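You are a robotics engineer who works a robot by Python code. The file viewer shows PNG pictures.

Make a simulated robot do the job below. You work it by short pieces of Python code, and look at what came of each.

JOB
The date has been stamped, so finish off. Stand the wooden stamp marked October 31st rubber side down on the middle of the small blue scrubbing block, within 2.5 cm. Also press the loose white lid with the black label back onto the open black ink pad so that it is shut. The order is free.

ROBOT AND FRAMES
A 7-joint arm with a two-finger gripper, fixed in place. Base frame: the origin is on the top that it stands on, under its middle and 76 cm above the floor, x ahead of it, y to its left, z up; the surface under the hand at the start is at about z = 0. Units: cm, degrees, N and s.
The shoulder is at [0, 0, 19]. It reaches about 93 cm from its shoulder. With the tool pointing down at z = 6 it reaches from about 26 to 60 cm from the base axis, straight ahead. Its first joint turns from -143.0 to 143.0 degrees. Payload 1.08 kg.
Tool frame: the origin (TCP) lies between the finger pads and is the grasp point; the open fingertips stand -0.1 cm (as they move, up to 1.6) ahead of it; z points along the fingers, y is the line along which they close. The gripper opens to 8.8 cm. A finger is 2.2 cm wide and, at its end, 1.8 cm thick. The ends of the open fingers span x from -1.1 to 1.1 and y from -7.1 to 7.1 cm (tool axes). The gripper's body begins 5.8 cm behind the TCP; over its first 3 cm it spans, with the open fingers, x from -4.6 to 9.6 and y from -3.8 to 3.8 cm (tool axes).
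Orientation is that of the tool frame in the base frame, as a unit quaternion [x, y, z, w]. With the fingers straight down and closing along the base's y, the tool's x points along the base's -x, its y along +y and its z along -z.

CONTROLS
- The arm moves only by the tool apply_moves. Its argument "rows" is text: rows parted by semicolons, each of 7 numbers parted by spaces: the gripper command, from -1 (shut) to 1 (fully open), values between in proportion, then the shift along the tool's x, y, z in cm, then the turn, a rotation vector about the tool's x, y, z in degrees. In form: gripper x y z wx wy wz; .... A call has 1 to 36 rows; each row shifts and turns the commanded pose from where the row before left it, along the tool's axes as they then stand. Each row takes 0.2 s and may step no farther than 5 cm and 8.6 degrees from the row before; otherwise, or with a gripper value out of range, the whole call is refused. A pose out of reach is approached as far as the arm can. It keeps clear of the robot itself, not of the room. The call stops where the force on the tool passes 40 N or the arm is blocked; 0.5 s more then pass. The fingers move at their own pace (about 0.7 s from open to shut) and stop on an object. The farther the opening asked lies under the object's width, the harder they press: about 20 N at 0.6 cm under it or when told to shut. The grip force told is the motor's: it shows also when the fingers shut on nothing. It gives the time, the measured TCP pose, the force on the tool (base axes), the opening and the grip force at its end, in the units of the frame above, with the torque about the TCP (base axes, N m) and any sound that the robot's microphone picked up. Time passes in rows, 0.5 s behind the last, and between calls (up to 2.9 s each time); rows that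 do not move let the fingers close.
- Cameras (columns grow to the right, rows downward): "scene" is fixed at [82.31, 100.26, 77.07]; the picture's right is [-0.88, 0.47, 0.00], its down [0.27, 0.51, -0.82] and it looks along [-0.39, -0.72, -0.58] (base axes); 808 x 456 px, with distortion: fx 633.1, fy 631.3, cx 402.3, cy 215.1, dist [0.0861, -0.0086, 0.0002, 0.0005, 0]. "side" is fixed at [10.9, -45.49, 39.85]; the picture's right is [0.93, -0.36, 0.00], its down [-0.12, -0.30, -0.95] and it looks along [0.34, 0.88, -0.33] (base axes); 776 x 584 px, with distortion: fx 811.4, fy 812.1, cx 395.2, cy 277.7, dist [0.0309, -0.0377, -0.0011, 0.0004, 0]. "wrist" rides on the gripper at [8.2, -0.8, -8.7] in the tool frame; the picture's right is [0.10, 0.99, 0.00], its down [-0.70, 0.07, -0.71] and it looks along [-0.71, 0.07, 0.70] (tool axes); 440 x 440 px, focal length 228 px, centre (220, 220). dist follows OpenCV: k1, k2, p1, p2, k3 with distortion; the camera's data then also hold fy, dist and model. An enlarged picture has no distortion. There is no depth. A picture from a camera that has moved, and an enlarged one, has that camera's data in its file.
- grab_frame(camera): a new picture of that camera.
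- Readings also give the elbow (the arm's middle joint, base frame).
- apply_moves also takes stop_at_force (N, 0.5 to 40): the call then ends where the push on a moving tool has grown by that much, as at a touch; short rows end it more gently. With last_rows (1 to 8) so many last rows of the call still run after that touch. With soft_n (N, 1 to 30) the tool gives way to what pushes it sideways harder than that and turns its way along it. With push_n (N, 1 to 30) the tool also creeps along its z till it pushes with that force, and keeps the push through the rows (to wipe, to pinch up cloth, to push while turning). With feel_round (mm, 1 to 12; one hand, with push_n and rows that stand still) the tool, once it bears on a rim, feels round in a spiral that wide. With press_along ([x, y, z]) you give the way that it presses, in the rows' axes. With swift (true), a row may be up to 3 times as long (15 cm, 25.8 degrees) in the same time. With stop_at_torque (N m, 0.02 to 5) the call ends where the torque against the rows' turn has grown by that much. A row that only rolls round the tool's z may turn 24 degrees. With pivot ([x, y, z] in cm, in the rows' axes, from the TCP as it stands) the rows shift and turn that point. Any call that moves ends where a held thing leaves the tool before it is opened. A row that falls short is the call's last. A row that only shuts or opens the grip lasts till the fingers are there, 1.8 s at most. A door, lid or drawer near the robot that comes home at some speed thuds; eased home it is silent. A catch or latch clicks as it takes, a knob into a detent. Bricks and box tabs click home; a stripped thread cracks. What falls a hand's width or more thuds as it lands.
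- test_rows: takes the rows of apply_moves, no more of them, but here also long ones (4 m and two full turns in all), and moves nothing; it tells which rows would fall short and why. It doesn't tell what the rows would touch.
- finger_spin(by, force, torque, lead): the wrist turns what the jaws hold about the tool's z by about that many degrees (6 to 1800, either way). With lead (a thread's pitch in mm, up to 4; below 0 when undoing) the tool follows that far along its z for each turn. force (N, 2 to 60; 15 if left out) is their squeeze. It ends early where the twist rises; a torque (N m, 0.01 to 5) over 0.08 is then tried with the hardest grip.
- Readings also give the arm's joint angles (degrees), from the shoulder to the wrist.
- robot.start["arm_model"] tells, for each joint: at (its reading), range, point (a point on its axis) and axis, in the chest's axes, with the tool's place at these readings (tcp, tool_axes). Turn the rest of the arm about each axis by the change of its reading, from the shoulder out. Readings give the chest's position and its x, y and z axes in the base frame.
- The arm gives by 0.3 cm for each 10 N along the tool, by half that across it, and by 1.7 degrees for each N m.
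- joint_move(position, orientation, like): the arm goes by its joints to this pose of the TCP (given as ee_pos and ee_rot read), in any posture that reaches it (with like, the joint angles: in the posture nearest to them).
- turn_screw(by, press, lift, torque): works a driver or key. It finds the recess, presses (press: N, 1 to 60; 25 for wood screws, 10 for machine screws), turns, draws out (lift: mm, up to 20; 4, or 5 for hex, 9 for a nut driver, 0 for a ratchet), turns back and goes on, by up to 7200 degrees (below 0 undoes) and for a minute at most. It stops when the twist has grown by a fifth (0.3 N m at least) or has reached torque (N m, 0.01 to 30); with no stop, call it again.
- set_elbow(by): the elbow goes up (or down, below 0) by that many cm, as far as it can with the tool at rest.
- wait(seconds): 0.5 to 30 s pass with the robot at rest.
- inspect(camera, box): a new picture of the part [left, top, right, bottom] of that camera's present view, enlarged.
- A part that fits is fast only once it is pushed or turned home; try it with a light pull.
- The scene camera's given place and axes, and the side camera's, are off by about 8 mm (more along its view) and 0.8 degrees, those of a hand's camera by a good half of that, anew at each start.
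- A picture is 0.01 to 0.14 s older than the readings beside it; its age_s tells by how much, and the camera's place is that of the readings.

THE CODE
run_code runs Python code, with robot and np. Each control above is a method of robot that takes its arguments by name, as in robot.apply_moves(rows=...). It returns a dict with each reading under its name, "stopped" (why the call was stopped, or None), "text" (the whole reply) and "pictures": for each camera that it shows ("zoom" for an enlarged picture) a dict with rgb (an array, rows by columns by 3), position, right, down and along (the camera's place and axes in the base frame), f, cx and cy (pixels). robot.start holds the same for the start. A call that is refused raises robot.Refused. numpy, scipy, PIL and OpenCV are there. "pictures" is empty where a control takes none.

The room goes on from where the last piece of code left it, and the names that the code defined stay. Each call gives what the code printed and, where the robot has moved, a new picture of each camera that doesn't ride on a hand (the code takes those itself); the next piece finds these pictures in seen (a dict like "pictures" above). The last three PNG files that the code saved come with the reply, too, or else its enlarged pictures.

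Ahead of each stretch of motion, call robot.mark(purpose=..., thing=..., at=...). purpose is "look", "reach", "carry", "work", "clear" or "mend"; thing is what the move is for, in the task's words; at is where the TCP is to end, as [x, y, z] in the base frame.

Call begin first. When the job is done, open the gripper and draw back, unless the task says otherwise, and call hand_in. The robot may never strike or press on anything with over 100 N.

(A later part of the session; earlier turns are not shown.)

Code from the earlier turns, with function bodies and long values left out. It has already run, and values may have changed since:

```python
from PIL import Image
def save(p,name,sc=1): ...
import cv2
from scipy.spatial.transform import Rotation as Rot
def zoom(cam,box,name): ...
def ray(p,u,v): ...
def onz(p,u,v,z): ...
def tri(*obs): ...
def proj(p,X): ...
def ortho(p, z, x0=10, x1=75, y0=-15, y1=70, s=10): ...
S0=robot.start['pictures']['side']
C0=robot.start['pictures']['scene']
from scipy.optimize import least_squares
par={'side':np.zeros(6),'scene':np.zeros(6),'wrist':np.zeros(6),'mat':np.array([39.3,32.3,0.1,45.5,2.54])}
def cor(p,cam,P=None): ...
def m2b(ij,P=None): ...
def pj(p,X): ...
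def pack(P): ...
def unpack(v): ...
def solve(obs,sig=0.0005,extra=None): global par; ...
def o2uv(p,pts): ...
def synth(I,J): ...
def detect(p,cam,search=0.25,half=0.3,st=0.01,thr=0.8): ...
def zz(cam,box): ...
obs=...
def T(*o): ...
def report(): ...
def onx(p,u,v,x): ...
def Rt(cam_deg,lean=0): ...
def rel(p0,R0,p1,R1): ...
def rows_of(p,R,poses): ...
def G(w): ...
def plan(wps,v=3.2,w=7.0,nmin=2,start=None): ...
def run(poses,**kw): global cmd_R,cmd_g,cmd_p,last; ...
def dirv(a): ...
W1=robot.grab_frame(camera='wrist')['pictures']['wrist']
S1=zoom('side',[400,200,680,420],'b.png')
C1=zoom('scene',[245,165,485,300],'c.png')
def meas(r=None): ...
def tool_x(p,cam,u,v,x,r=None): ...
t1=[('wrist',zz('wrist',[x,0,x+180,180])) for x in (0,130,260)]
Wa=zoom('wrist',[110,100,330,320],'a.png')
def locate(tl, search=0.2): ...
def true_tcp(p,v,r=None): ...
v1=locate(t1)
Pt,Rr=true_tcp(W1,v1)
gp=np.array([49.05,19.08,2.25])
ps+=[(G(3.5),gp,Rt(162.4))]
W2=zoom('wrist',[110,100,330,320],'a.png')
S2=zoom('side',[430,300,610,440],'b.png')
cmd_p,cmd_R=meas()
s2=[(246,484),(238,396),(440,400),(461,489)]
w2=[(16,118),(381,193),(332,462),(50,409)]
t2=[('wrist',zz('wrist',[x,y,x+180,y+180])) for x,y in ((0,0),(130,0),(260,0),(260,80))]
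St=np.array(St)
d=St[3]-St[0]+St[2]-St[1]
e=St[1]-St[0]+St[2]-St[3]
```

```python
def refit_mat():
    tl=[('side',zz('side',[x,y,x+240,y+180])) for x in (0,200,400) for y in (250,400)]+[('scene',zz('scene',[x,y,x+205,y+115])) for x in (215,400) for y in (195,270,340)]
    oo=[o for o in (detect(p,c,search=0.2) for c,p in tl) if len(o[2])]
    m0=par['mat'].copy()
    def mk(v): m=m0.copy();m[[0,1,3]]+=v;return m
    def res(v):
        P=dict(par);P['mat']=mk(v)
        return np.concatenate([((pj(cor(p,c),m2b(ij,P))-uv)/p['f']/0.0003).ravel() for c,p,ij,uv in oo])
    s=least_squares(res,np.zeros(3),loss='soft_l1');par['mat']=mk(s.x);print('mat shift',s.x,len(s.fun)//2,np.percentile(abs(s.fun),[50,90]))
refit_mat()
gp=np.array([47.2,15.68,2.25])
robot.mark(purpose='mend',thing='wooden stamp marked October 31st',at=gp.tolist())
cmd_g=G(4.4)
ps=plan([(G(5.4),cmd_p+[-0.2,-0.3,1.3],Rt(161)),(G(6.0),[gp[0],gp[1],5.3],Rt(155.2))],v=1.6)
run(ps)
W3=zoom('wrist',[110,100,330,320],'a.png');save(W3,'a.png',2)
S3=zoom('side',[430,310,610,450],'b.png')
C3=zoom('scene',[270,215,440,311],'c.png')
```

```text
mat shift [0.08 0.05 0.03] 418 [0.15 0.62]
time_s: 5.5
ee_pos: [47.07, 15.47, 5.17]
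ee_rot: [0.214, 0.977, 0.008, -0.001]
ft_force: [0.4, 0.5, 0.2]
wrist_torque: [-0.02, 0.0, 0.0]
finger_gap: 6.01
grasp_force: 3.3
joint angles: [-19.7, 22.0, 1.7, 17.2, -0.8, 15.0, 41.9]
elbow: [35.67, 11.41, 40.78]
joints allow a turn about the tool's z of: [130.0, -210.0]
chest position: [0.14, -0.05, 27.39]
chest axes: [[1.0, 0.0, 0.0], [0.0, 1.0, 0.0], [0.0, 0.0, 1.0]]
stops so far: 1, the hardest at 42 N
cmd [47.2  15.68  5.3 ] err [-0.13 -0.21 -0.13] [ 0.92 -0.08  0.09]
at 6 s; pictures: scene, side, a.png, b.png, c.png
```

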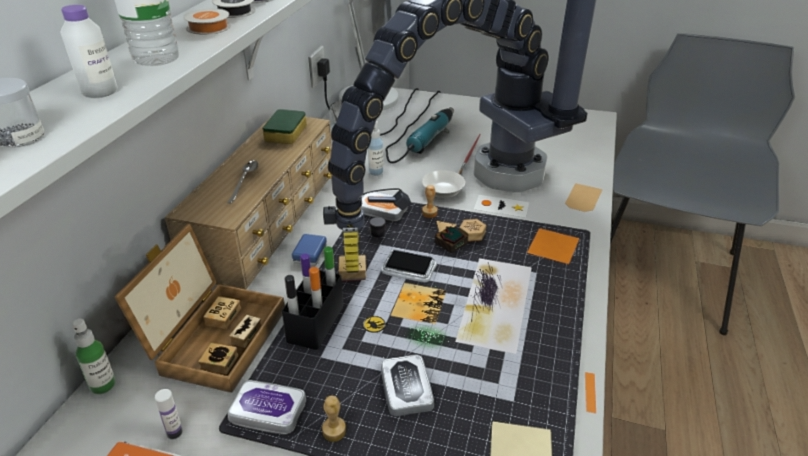

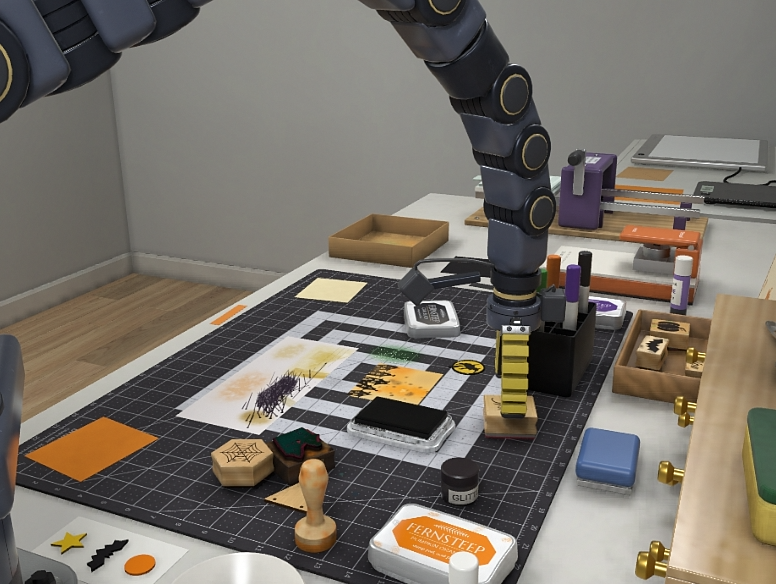

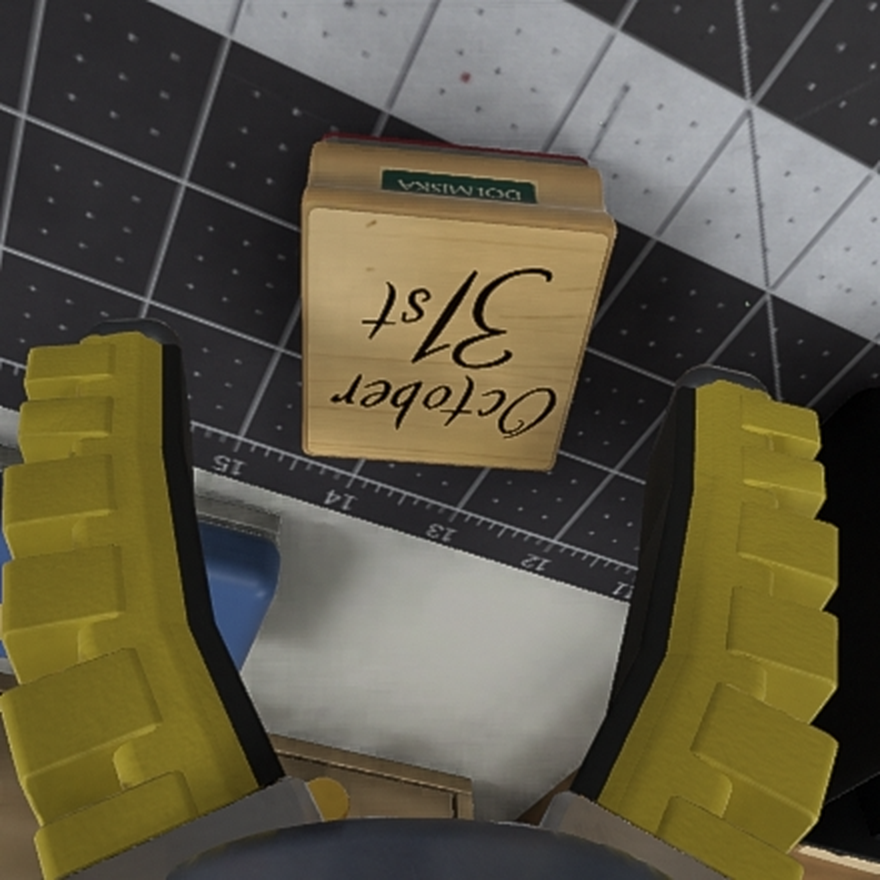

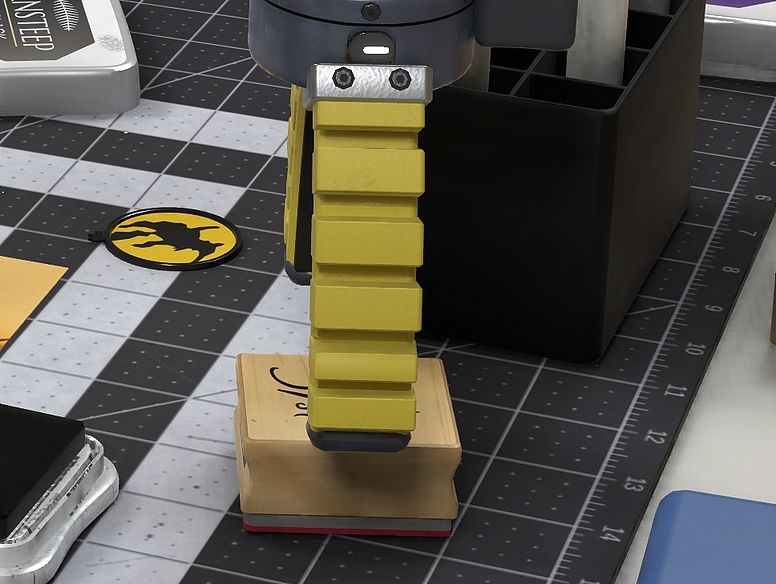

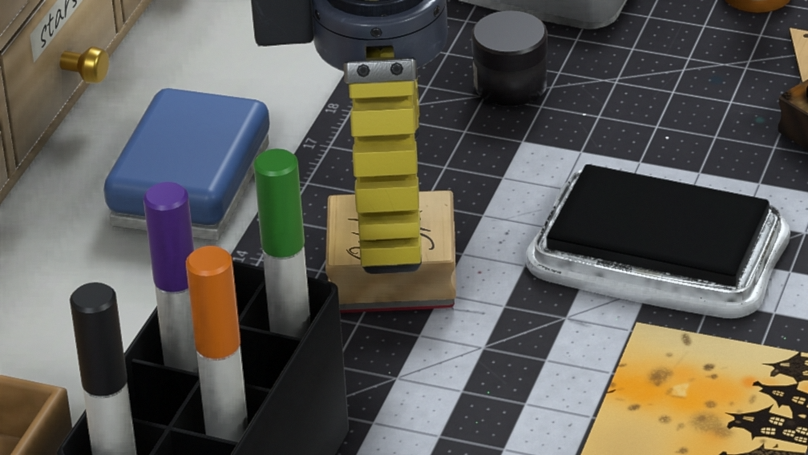

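```python
t3=[('wrist',zz('wrist',[x,y,x+180,y+180])) for x,y in ((0,0),(130,0),(260,0),(260,80))]
par['w3']=locate(t3);Pt,Rr=true_tcp(W3,par['w3'])
print('stamp in tool',Rr.inv().apply(np.array([47.3,15.55,2.57])-Pt))
gp=np.array([47.25,15.8,2.25])
robot.mark(purpose='reach',thing='wooden stamp marked October 31st',at=gp.tolist())
r=run(plan([(G(6.0),gp,Rt(155.2))],v=1.0),stop_at_force=6)
if not r['stopped']:
    r=run([(G(3.5),gp,Rt(155.2))])
else: cmd_p,cmd_R=meas()
W4=zoom('wrist',[110,100,330,320],'a.png');save(W4,'a.png',2)
S4=zoom('side',[430,310,610,450],'b.png')
```

```text
n 27 res [0.81 1.52]
true tcp [47.15 15.26  5.04] minus read [ 0.08 -0.21 -0.13] rot [0.21 0.07 0.06]
stamp in tool [-0.04  0.28  2.48]
time_s: 7.4
ee_pos: [47.06, 15.61, 2.06]
ee_rot: [0.213, 0.977, 0.008, -0.001]
ft_force: [-1.2, 0.3, 1.0]
wrist_torque: [0.0, -0.02, -0.04]
finger_gap: 6.01
grasp_force: 3.2
joint angles: [-19.9, 23.5, 1.7, 16.7, -0.5, 14.0, 41.7]
elbow: [36.16, 11.98, 37.93]
joints allow a turn about the tool's z of: [130.0, -210.0]
chest position: [0.14, -0.05, 27.39]
chest axes: [[1.0, 0.0, 0.0], [0.0, 1.0, 0.0], [0.0, 0.0, 1.0]]
stops so far: 1, the hardest at 42 N
cmd [47.25 15.8   2.25] err [-0.19 -0.19 -0.19] [ 0.92 -0.08  0.2 ]
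time_s: 8.0
ee_pos: [47.22, 15.59, 2.24]
ee_rot: [0.213, 0.977, 0.008, 0.0]
ft_force: [0.1, 0.1, 0.8]
mean force: [0.28, -0.01, 0.18]
wrist_torque: [0.03, -0.01, 0.0]
finger_gap: 4.24
grasp_force: 13.7
joint angles: [-19.9, 23.5, 1.6, 16.7, -0.5, 14.1, 41.8]
elbow: [36.16, 11.98, 37.93]
joints allow a turn about the tool's z of: [130.0, -210.0]
chest position: [0.14, -0.05, 27.39]
chest axes: [[1.0, 0.0, 0.0], [0.0, 1.0, 0.0], [0.0, 0.0, 1.0]]
stops so far: 1, the hardest at 42 N
cmd [47.25 15.8   2.25] err [-0.03 -0.21 -0.01] [ 0.9 -0.2  0.2]
at 8 s; pictures: scene, side, a.png, b.png
```

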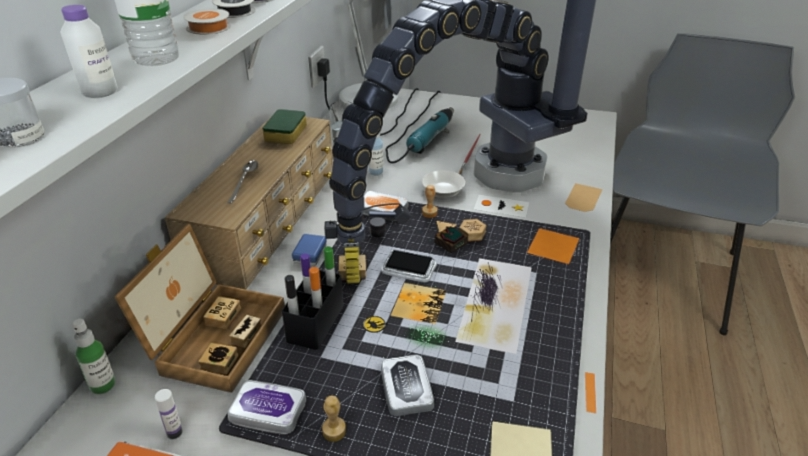

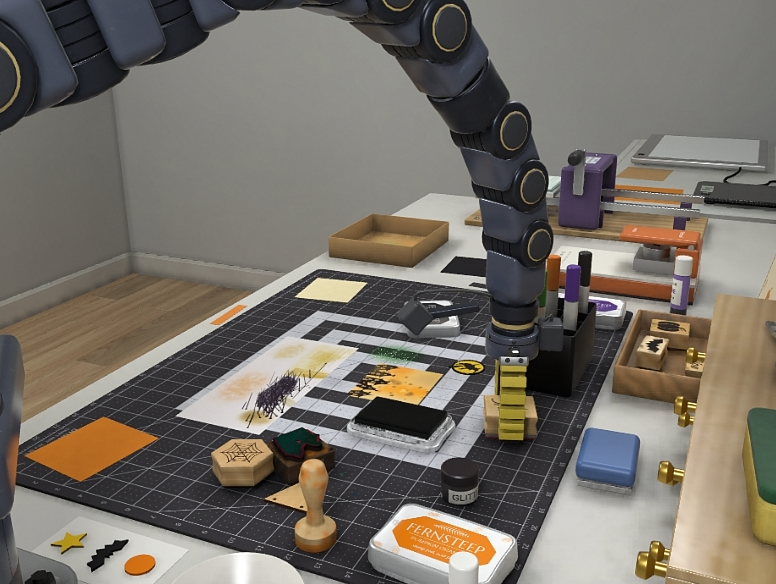

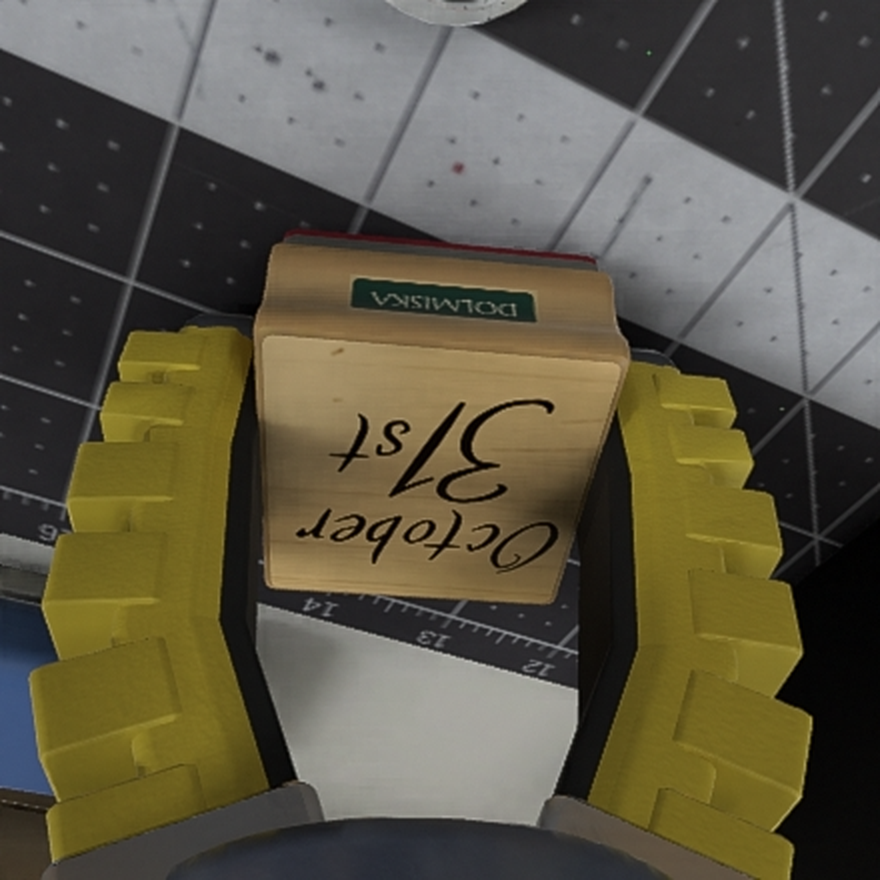

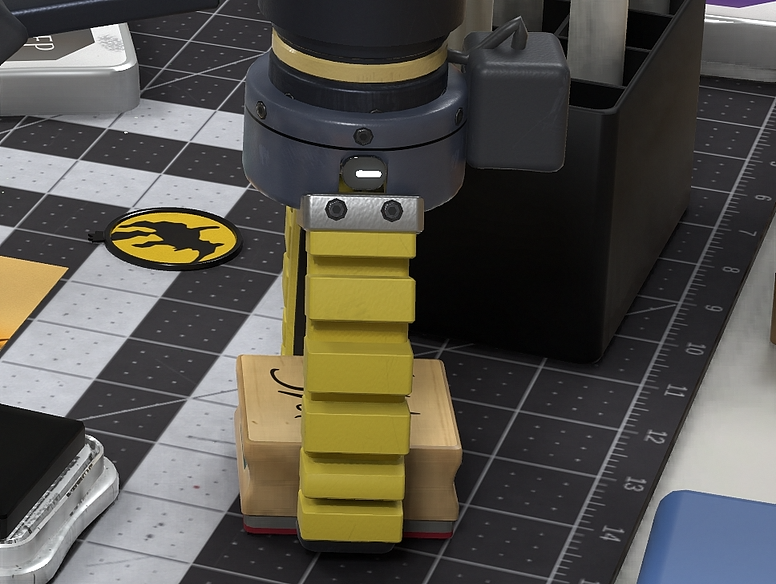

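```python
robot.mark(purpose='carry',thing='wooden stamp marked October 31st',at=[51.95,6.2,4.3])
g=G(3.5)
ps=plan([(g,[47.6,15.1,5.6],Rt(154)),(g,[50,10.3,6.9],Rt(146)),(g,[51.95,6.25,5.5],Rt(140))],v=2.4)
r=run(ps)
W5=zoom('wrist',[110,100,330,320],'a.png');save(W5,'a.png',2)
S5=zoom('side',[520,370,700,510],'b.png')
C5=zoom('scene',[230,185,400,281],'c.png')
```

```text
time_s: 10.1
ee_pos: [51.9, 6.09, 5.28]
ee_rot: [0.34, 0.94, 0.007, -0.003]
ft_force: [0.0, -0.4, 0.3]
wrist_torque: [0.0, 0.03, -0.03]
finger_gap: 4.22
grasp_force: 19.5
joint angles: [-12.9, 23.7, 5.4, 13.8, -3.3, 17.7, 44.5]
elbow: [38.23, 4.56, 39.1]
joints allow a turn about the tool's z of: [140.0, -220.0]
chest position: [0.14, -0.05, 27.39]
chest axes: [[1.0, 0.0, 0.0], [0.0, 1.0, 0.0], [0.0, 0.0, 1.0]]
stops so far: 1, the hardest at 42 N
cmd [51.95  6.25  5.5 ] err [-0.05 -0.16 -0.22] [0.87 0.05 0.23]
at 10 s; pictures: scene, side, a.png, b.png, c.png
```

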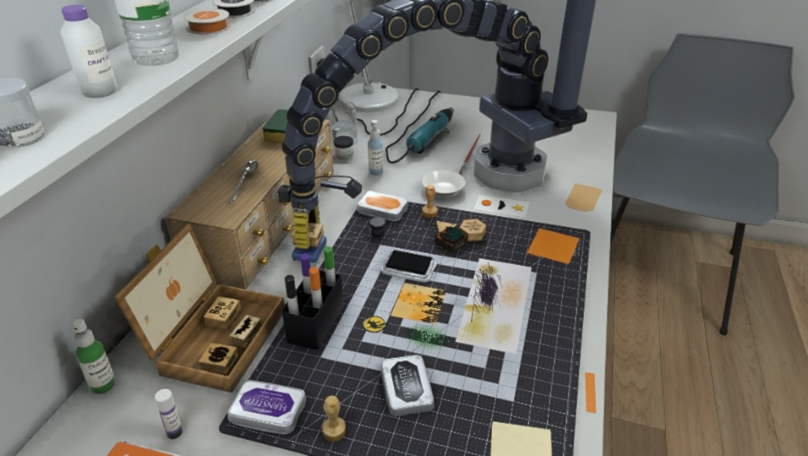

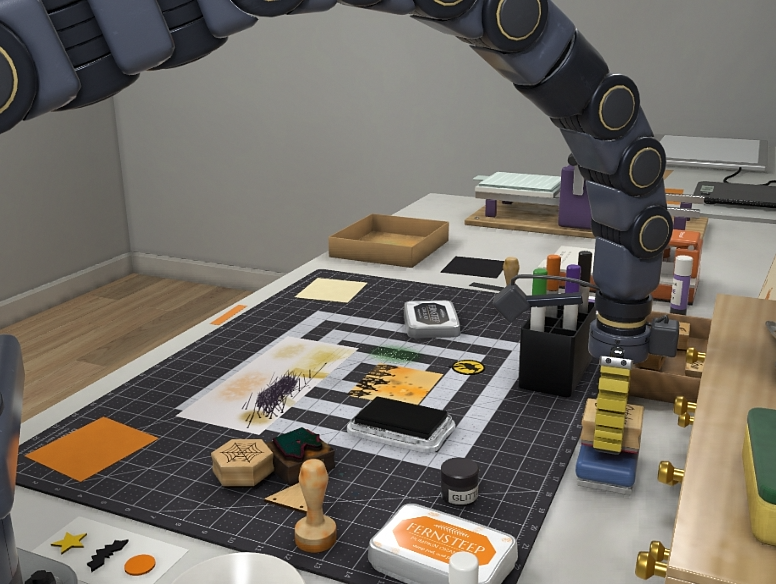

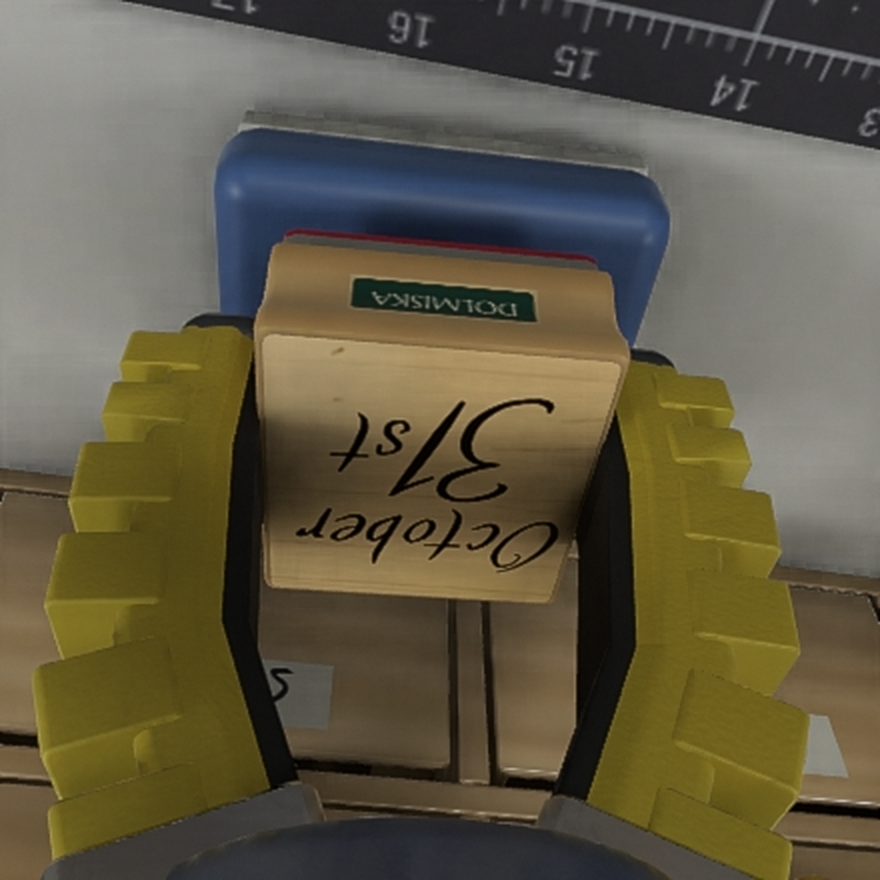

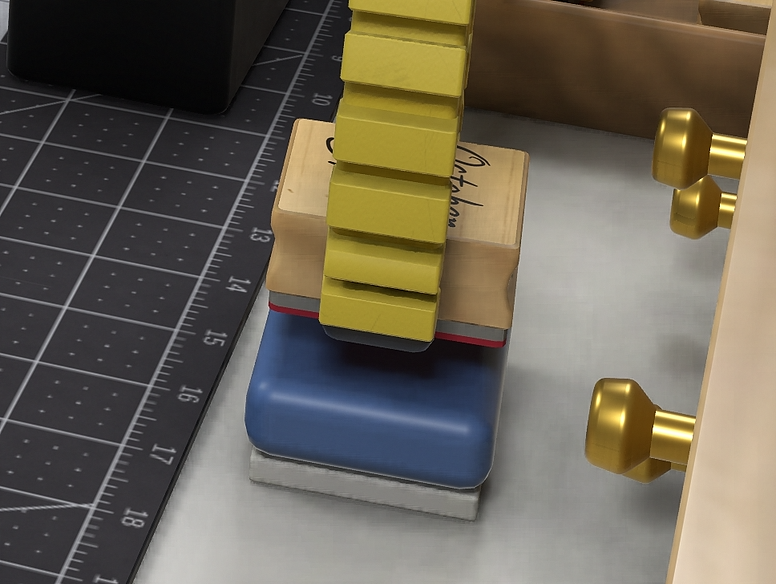

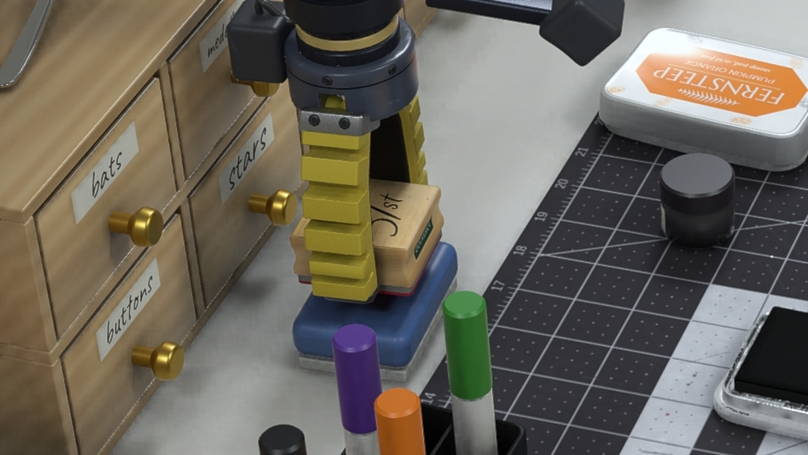

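```python
print(T(('side',S5,272,210),('scene',C5,441,188)),T(('side',S5,296,119),('scene',C5,406,253)),T(('side',S5,530,151),('scene',C5,290,238)))
ps=[(g,np.array([51.95,6.27,z]),Rt(140)) for z in (5.1,4.8,4.6,4.45,4.3,4.15,4.0)]
r=run(ps,stop_at_force=3)
if r['stopped']: cmd_p,cmd_R=meas()
S6=zoom('side',[520,370,700,510],'b.png')
C6=zoom('scene',[230,185,400,281],'c.png')
```

```text
(array([48.8 ,  5.82,  5.66]), [0.01, 0.01]) (array([51.66,  9.17,  5.61]), [0.01, 0.01]) (array([55.36,  6.03,  5.63]), [0.03, 0.03])
time_s: 11.7
ee_pos: [51.95, 6.01, 4.31]
ee_rot: [0.34, 0.94, 0.007, -0.003]
ft_force: [-0.1, 0.0, 1.1]
wrist_torque: [0.03, -0.03, 0.01]
finger_gap: 4.22
grasp_force: 19.2
joint angles: [-13.0, 24.2, 5.3, 13.7, -3.0, 17.5, 44.4]
elbow: [38.08, 4.58, 38.27]
joints allow a turn about the tool's z of: [140.0, -220.0]
chest position: [0.14, -0.05, 27.39]
chest axes: [[1.0, 0.0, 0.0], [0.0, 1.0, 0.0], [0.0, 0.0, 1.0]]
stops so far: 1, the hardest at 42 N
stopped in row 6: the force on the tool changed by as much as was asked; the commanded pose now lies on the row's line, as far along as the tool got
cmd [51.95  6.27  4.  ] err [ 0.   -0.26  0.31] [0.87 0.05 0.23]
at 12 s; pictures: scene, side, b.png, c.png
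```

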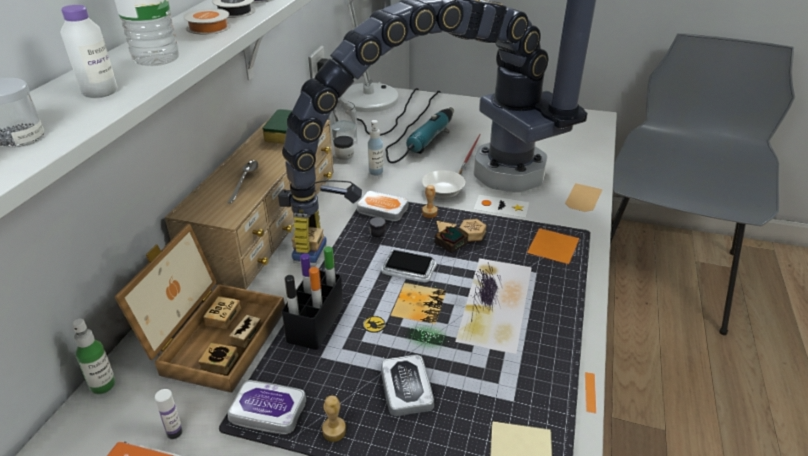

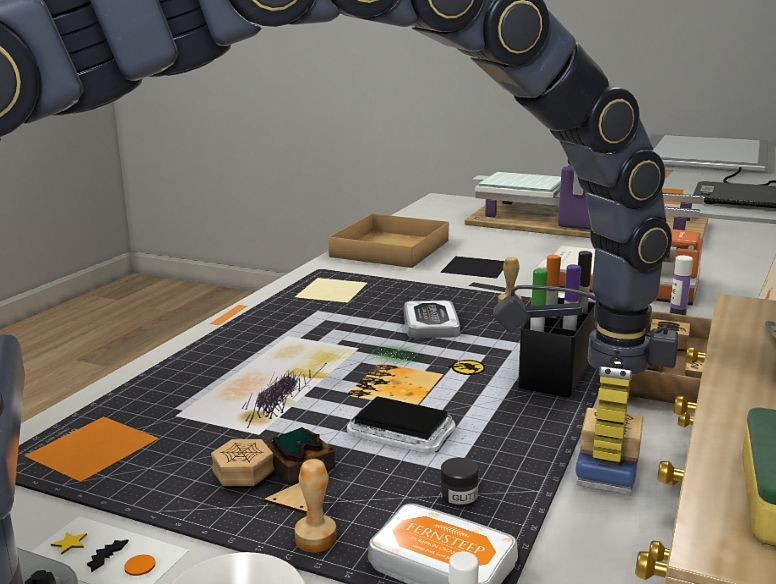

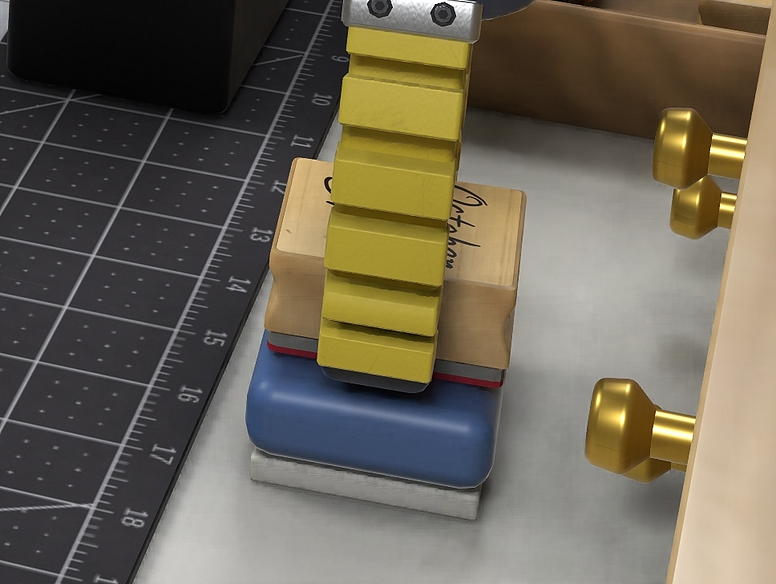

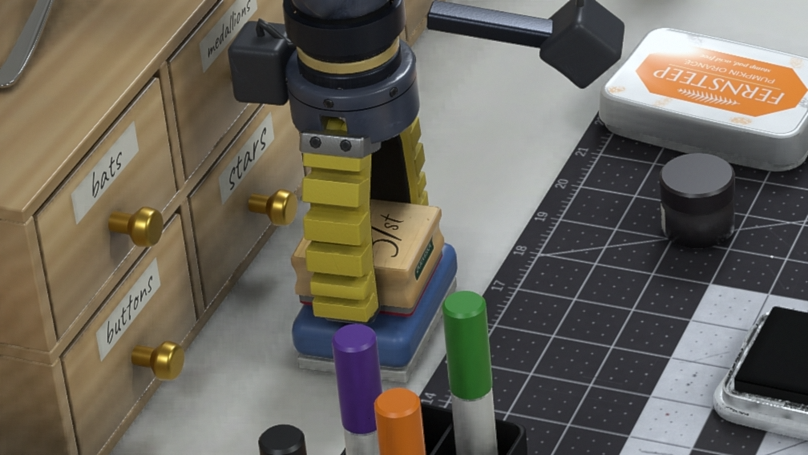

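```python
cmd_p=np.array([51.95,6.27,4.33]);cmd_R=Rt(140)
lidc=np.array([51.39,43.67,0])
for off in (0,1.0):
  for lean in (26,28,30,32,34):
    gp=lidc-off*dirv(71.7)+[0,0,1.6]
    ps=[(1,[51.95,6.27,9],Rt(140)),(1,[45,14,15],Rt(125,-4)),(1,[43,30,13],Rt(95,-18)),(1,gp+[-.5,-1.5,4.5],Rt(71.7,-lean)),(1,gp,Rt(71.7,-lean)),(1,gp+[0,0,4],Rt(71.7,-lean)),(1,[37.4,19.2,6],Rt(133.8,-lean)),(1,[37.4,19.2,1.5],Rt(133.8,-lean))]
    print(off,lean,robot.test_rows(rows=rows_of(cmd_p,cmd_R,ps))['text'])
Spad=zoom('side',[335,375,470,475],'x.png');Slid=zoom('side',[365,270,500,370],'x.png')
Cpad=zoom('scene',[345,228,480,304],'x.png');Clid=zoom('scene',[340,346,475,422],'x.png')
def rect(p,c,ang,z,hw=6.5,hh=4.5,s=60):
    a=np.arange(-hw,hw,1/s)+.5/s;b=-(np.arange(-hh,hh,1/s)+.5/s)
    A,B=np.meshgrid(a,b);P=np.array([c[0],c[1],z])+A.reshape(-1,1)*dirv(ang)+B.reshape(-1,1)*dirv(ang+90)
    uv=(pj(p,P)-.5).astype(np.float32).reshape(A.shape+(2,))
    return cv2.remap(np.asarray(p['rgb']).astype(np.uint8),uv[...,0],uv[...,1],cv2.INTER_CUBIC)
Image.fromarray(np.vstack([rect(cor(Clid,'scene'),lidc,71.7,1.52),rect(cor(Clid,'scene'),lidc,71.7,.15)])).save('a.png')
padc=np.array([37.47,19.27,0])
Image.fromarray(np.vstack([rect(cor(Cpad,'scene'),padc,133.8,1.8),rect(cor(Cpad,'scene'),padc,133.8,1.2)])).save('b.png')
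Cor=zoom('scene',[320,168,455,244],'c.png')
```

```text
0 26 every row is in reach
0 28 every row is in reach
0 30 every row is in reach
0 32 every row is in reach
0 34 every row is in reach
1.0 26 every row is in reach
1.0 28 every row is in reach
1.0 30 every row is in reach
1.0 32 every row is in reach
1.0 34 every row is in reach
at 12 s; pictures: scene, side, a.png, b.png, c.png
```

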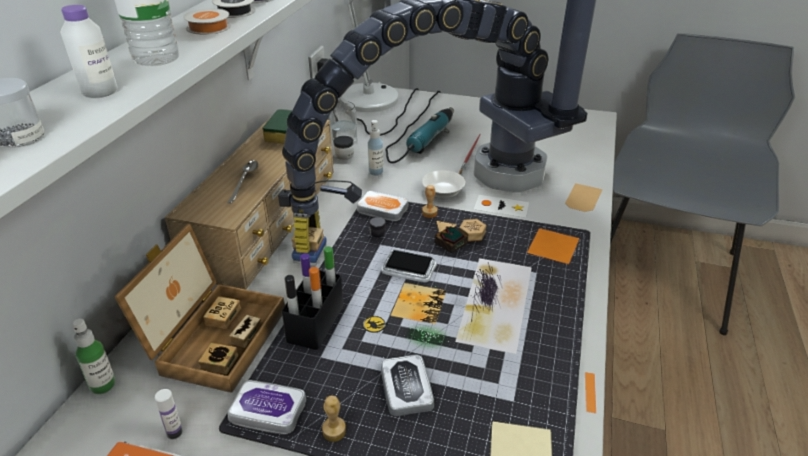

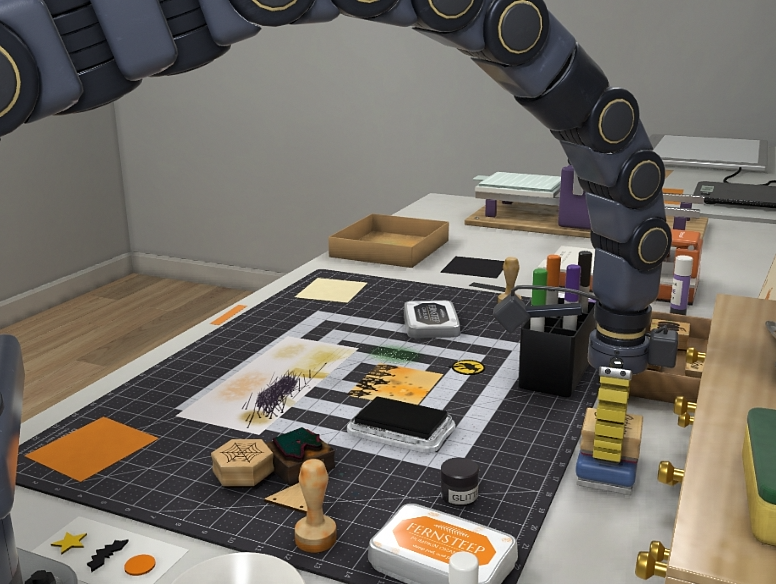

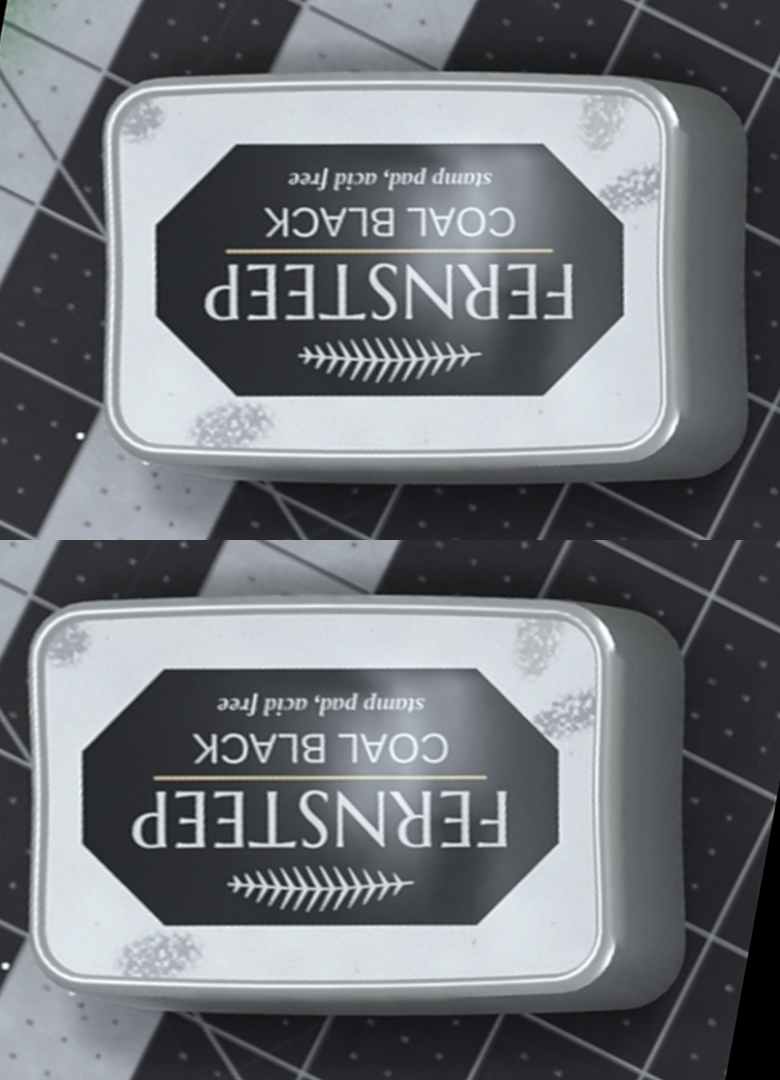

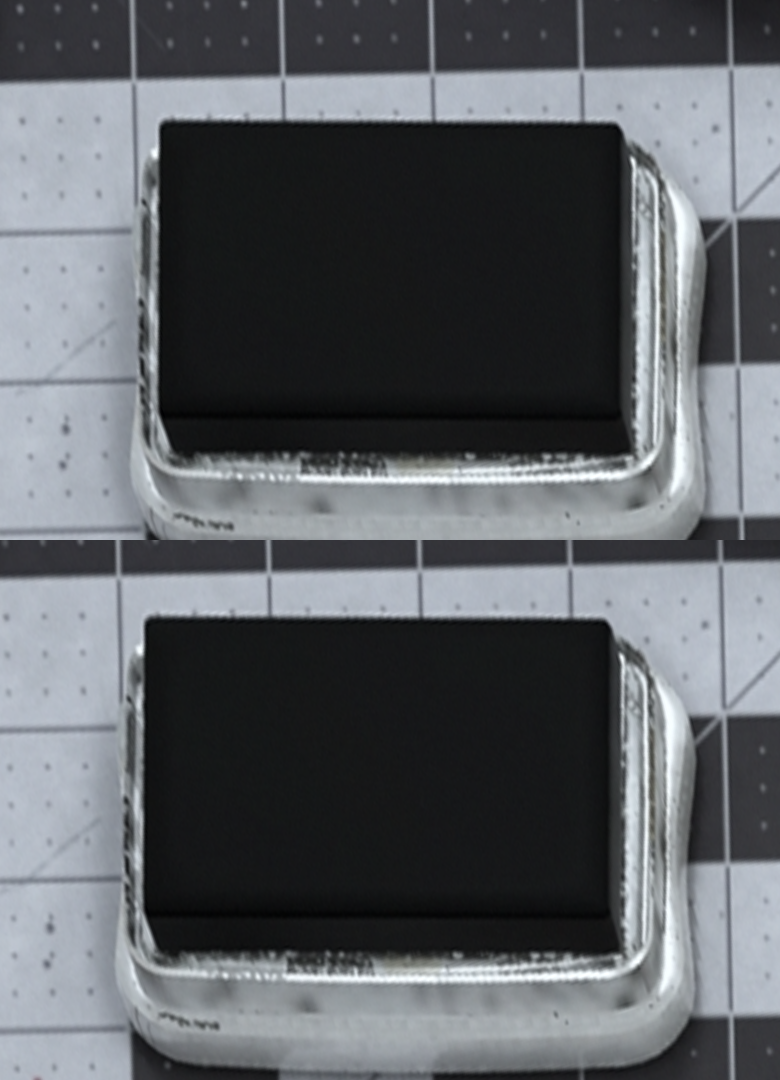

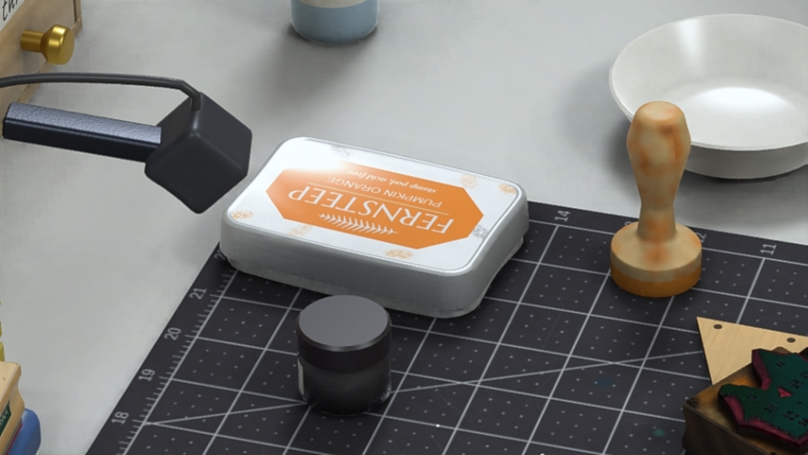

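```python
for off in (0,):
  for lean in (16,20,22,23,24,25):
    gp=lidc-off*dirv(71.7)+[0,0,1.6]
    ps=[(1,[51.95,6.27,9],Rt(140)),(1,[45,14,15],Rt(125,-4)),(1,[43,30,13],Rt(95,-18)),(1,gp+[-.5,-1.5,4.5],Rt(71.7,-lean)),(1,gp,Rt(71.7,-lean))]
    print(off,lean,robot.test_rows(rows=rows_of(cmd_p,cmd_R,ps))['text'])
Sor=zoom('side',[360,465,520,584],'c.png')
for s,c in [((315,253),(420,248)),((610,351),(283,218)),((152,323),(483,213)),((183,400),(465,187))]:
    print(T(('side',Sor,*s),('scene',Cor,*c)))
```

```text
0 16 would fall short: row 4, 5 (row 4: the arm can't take that pose from this posture; short by 0.5 cm and 1.0 degrees; no clear posture reaches the last pose from here; it does with the tool turned by [14.0, -5.0, 0.0] degrees about the base axes)
0 20 would fall short: row 5 (row 5: the arm can't take that pose from this posture; short by 2.9 cm and 0.0 degrees; no clear posture reaches the last pose from here; it does with the tool turned by [14.0, -5.0, 0.0] degrees about the base axes)
0 22 would fall short: row 5 (row 5: the arm can't take that pose from this posture; short by 1.7 cm and 0.0 degrees; no clear posture reaches the last pose from here; it does with the tool turned by [14.0, -5.0, 0.0] degrees about the base axes)
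0 23 would fall short: row 5 (row 5: joint 2 at its end (1 is at the shoulder); short by 1.1 cm and 0.0 degrees; no clear posture reaches the last pose from here; it does with the tool turned by [14.0, -5.0, 0.0] degrees about the base axes)
0 24 would fall short: row 5 (row 5: joint 2 at its end (1 is at the shoulder); short by 0.5 cm and 0.0 degrees; no clear posture reaches the last pose from here; it does with the tool turned by [14.0, -5.0, 0.0] degrees about the base axes)
0 25 every row is in reach
(array([32.81,  2.75,  2.11]), [0.03, 0.03])
(array([36.1 , -1.23,  2.1 ]), [0.05, 0.05])
(array([29.8 ,  1.94,  2.14]), [0.04, 0.04])
(array([29.55,  0.09,  2.09]), [0.02, 0.02])
at 12 s; pictures: scene, side, c.png
```

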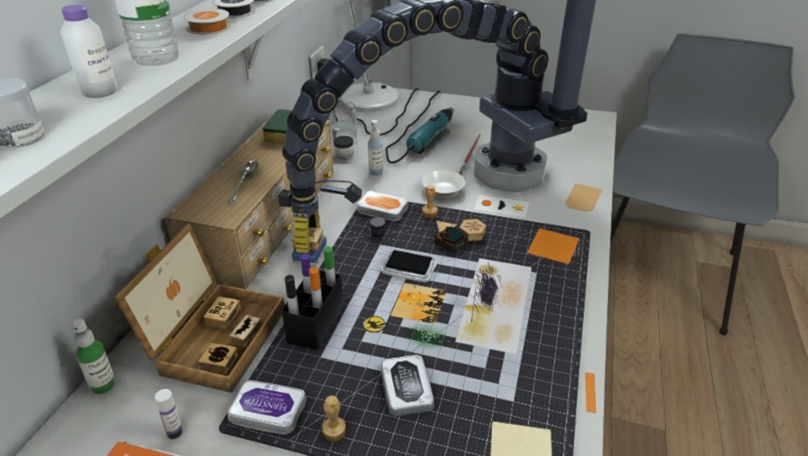

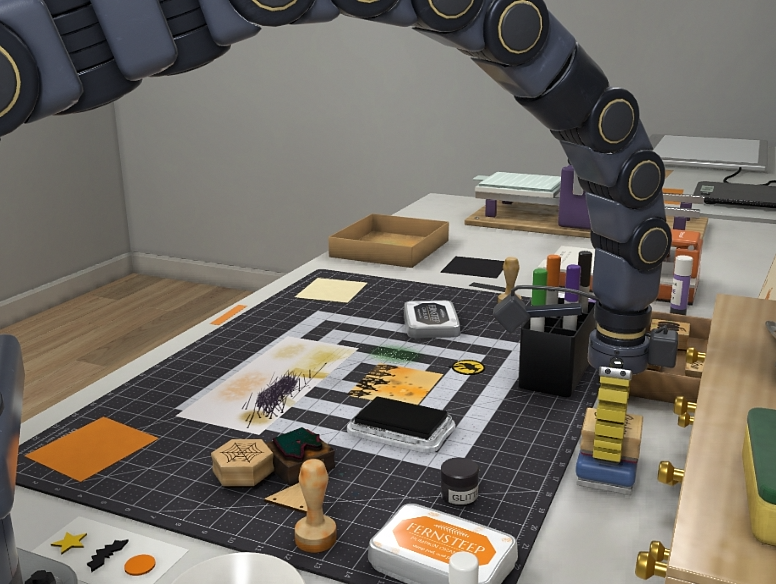

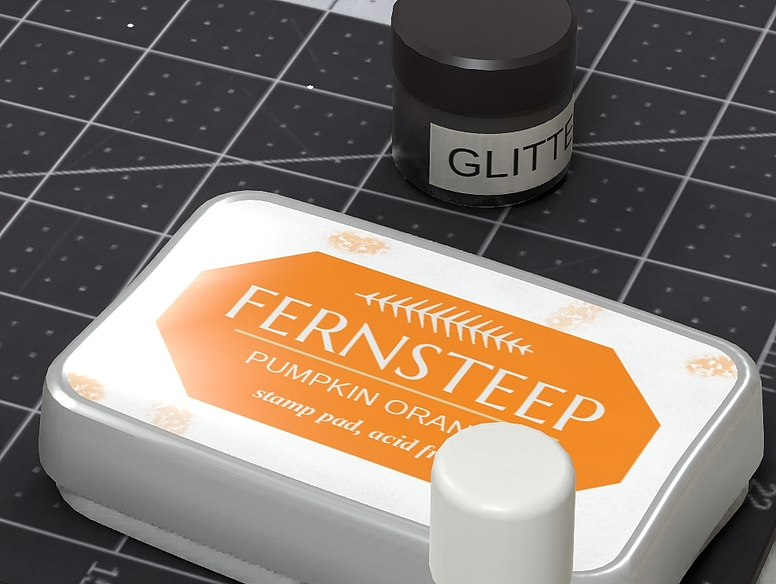

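```python
LEAN=-27
gp=lidc+0.25*dirv(71.7)+[0,0,1.7]
st=(G(6.0),cmd_p.copy(),cmd_R)
up=plan([(G(6.0),[51.8,6.45,8.3],Rt(140))],v=2.4,start=st)
go=plan([(G(6.2),[46,13.5,13.5],Rt(125,-4)),(G(6.8),[44,29,13],Rt(95,-17)),(G(7.2),gp+[-.25,-.75,3.3],Rt(71.7,LEAN))],start=up[-1],v=3.6)
print(len(up),len(go))
t=robot.test_rows(rows=rows_of(cmd_p,cmd_R,[st]+up+go+[(G(7.2),gp+[0,0,-.3],Rt(71.7,LEAN))]))['text'];print(t)
if 'every row' in t:
    robot.mark(purpose='clear',thing='wooden stamp marked October 31st',at=[51.8,6.45,8.3])
    r=run([st]+up)
    if not r['stopped']:
        robot.mark(purpose='reach',thing='loose white lid with the black label',at=gp.round(2).tolist())
        r=run(go)
W7=robot.grab_frame(camera='wrist')['pictures']['wrist'];save(W7,'a.png',2)
S7=zoom('side',[350,240,510,360],'b.png')
C7=zoom('scene',[315,315,505,422],'c.png')
```

```text
4 15
every row is in reach
time_s: 13.3
ee_pos: [51.81, 6.3, 8.35]
ee_rot: [0.34, 0.94, 0.007, -0.003]
ft_force: [-1.2, 0.5, 0.3]
wrist_torque: [0.0, 0.0, -0.05]
finger_gap: 6.15
grasp_force: 3.1
joint angles: [-12.7, 22.2, 5.0, 14.3, -3.8, 18.6, 45.4]
elbow: [37.44, 4.46, 41.71]
joints allow a turn about the tool's z of: [140.0, -220.0]
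chest position: [0.14, -0.05, 27.39]
chest axes: [[1.0, 0.0, 0.0], [0.0, 1.0, 0.0], [0.0, 0.0, 1.0]]
stops so far: 1, the hardest at 42 N
cmd [51.8   6.45  8.3 ] err [ 0.01 -0.15  0.05] [0.87 0.05 0.23]
time_s: 16.7
ee_pos: [51.05, 42.9, 5.59]
ee_rot: [0.787, 0.57, 0.193, -0.14]
ft_force: [-0.3, -0.3, 0.3]
wrist_torque: [0.01, -0.01, 0.01]
finger_gap: 7.04
grasp_force: 1.8
joint angles: [-37.5, 31.0, 2.3, 3.4, 21.5, 17.8, 131.4]
elbow: [34.12, 23.42, 31.33]
joints allow a turn about the tool's z of: [40.0, -310.0]
chest position: [0.14, -0.05, 27.39]
chest axes: [[1.0, 0.0, 0.0], [0.0, 1.0, 0.0], [0.0, 0.0, 1.0]]
stops so far: 1, the hardest at 42 N
cmd [51.22 43.16  5.  ] err [-0.17 -0.26  0.59] [ 0.55 -0.16  0.13]
at 17 s; pictures: scene, side, a.png, b.png, c.png
```

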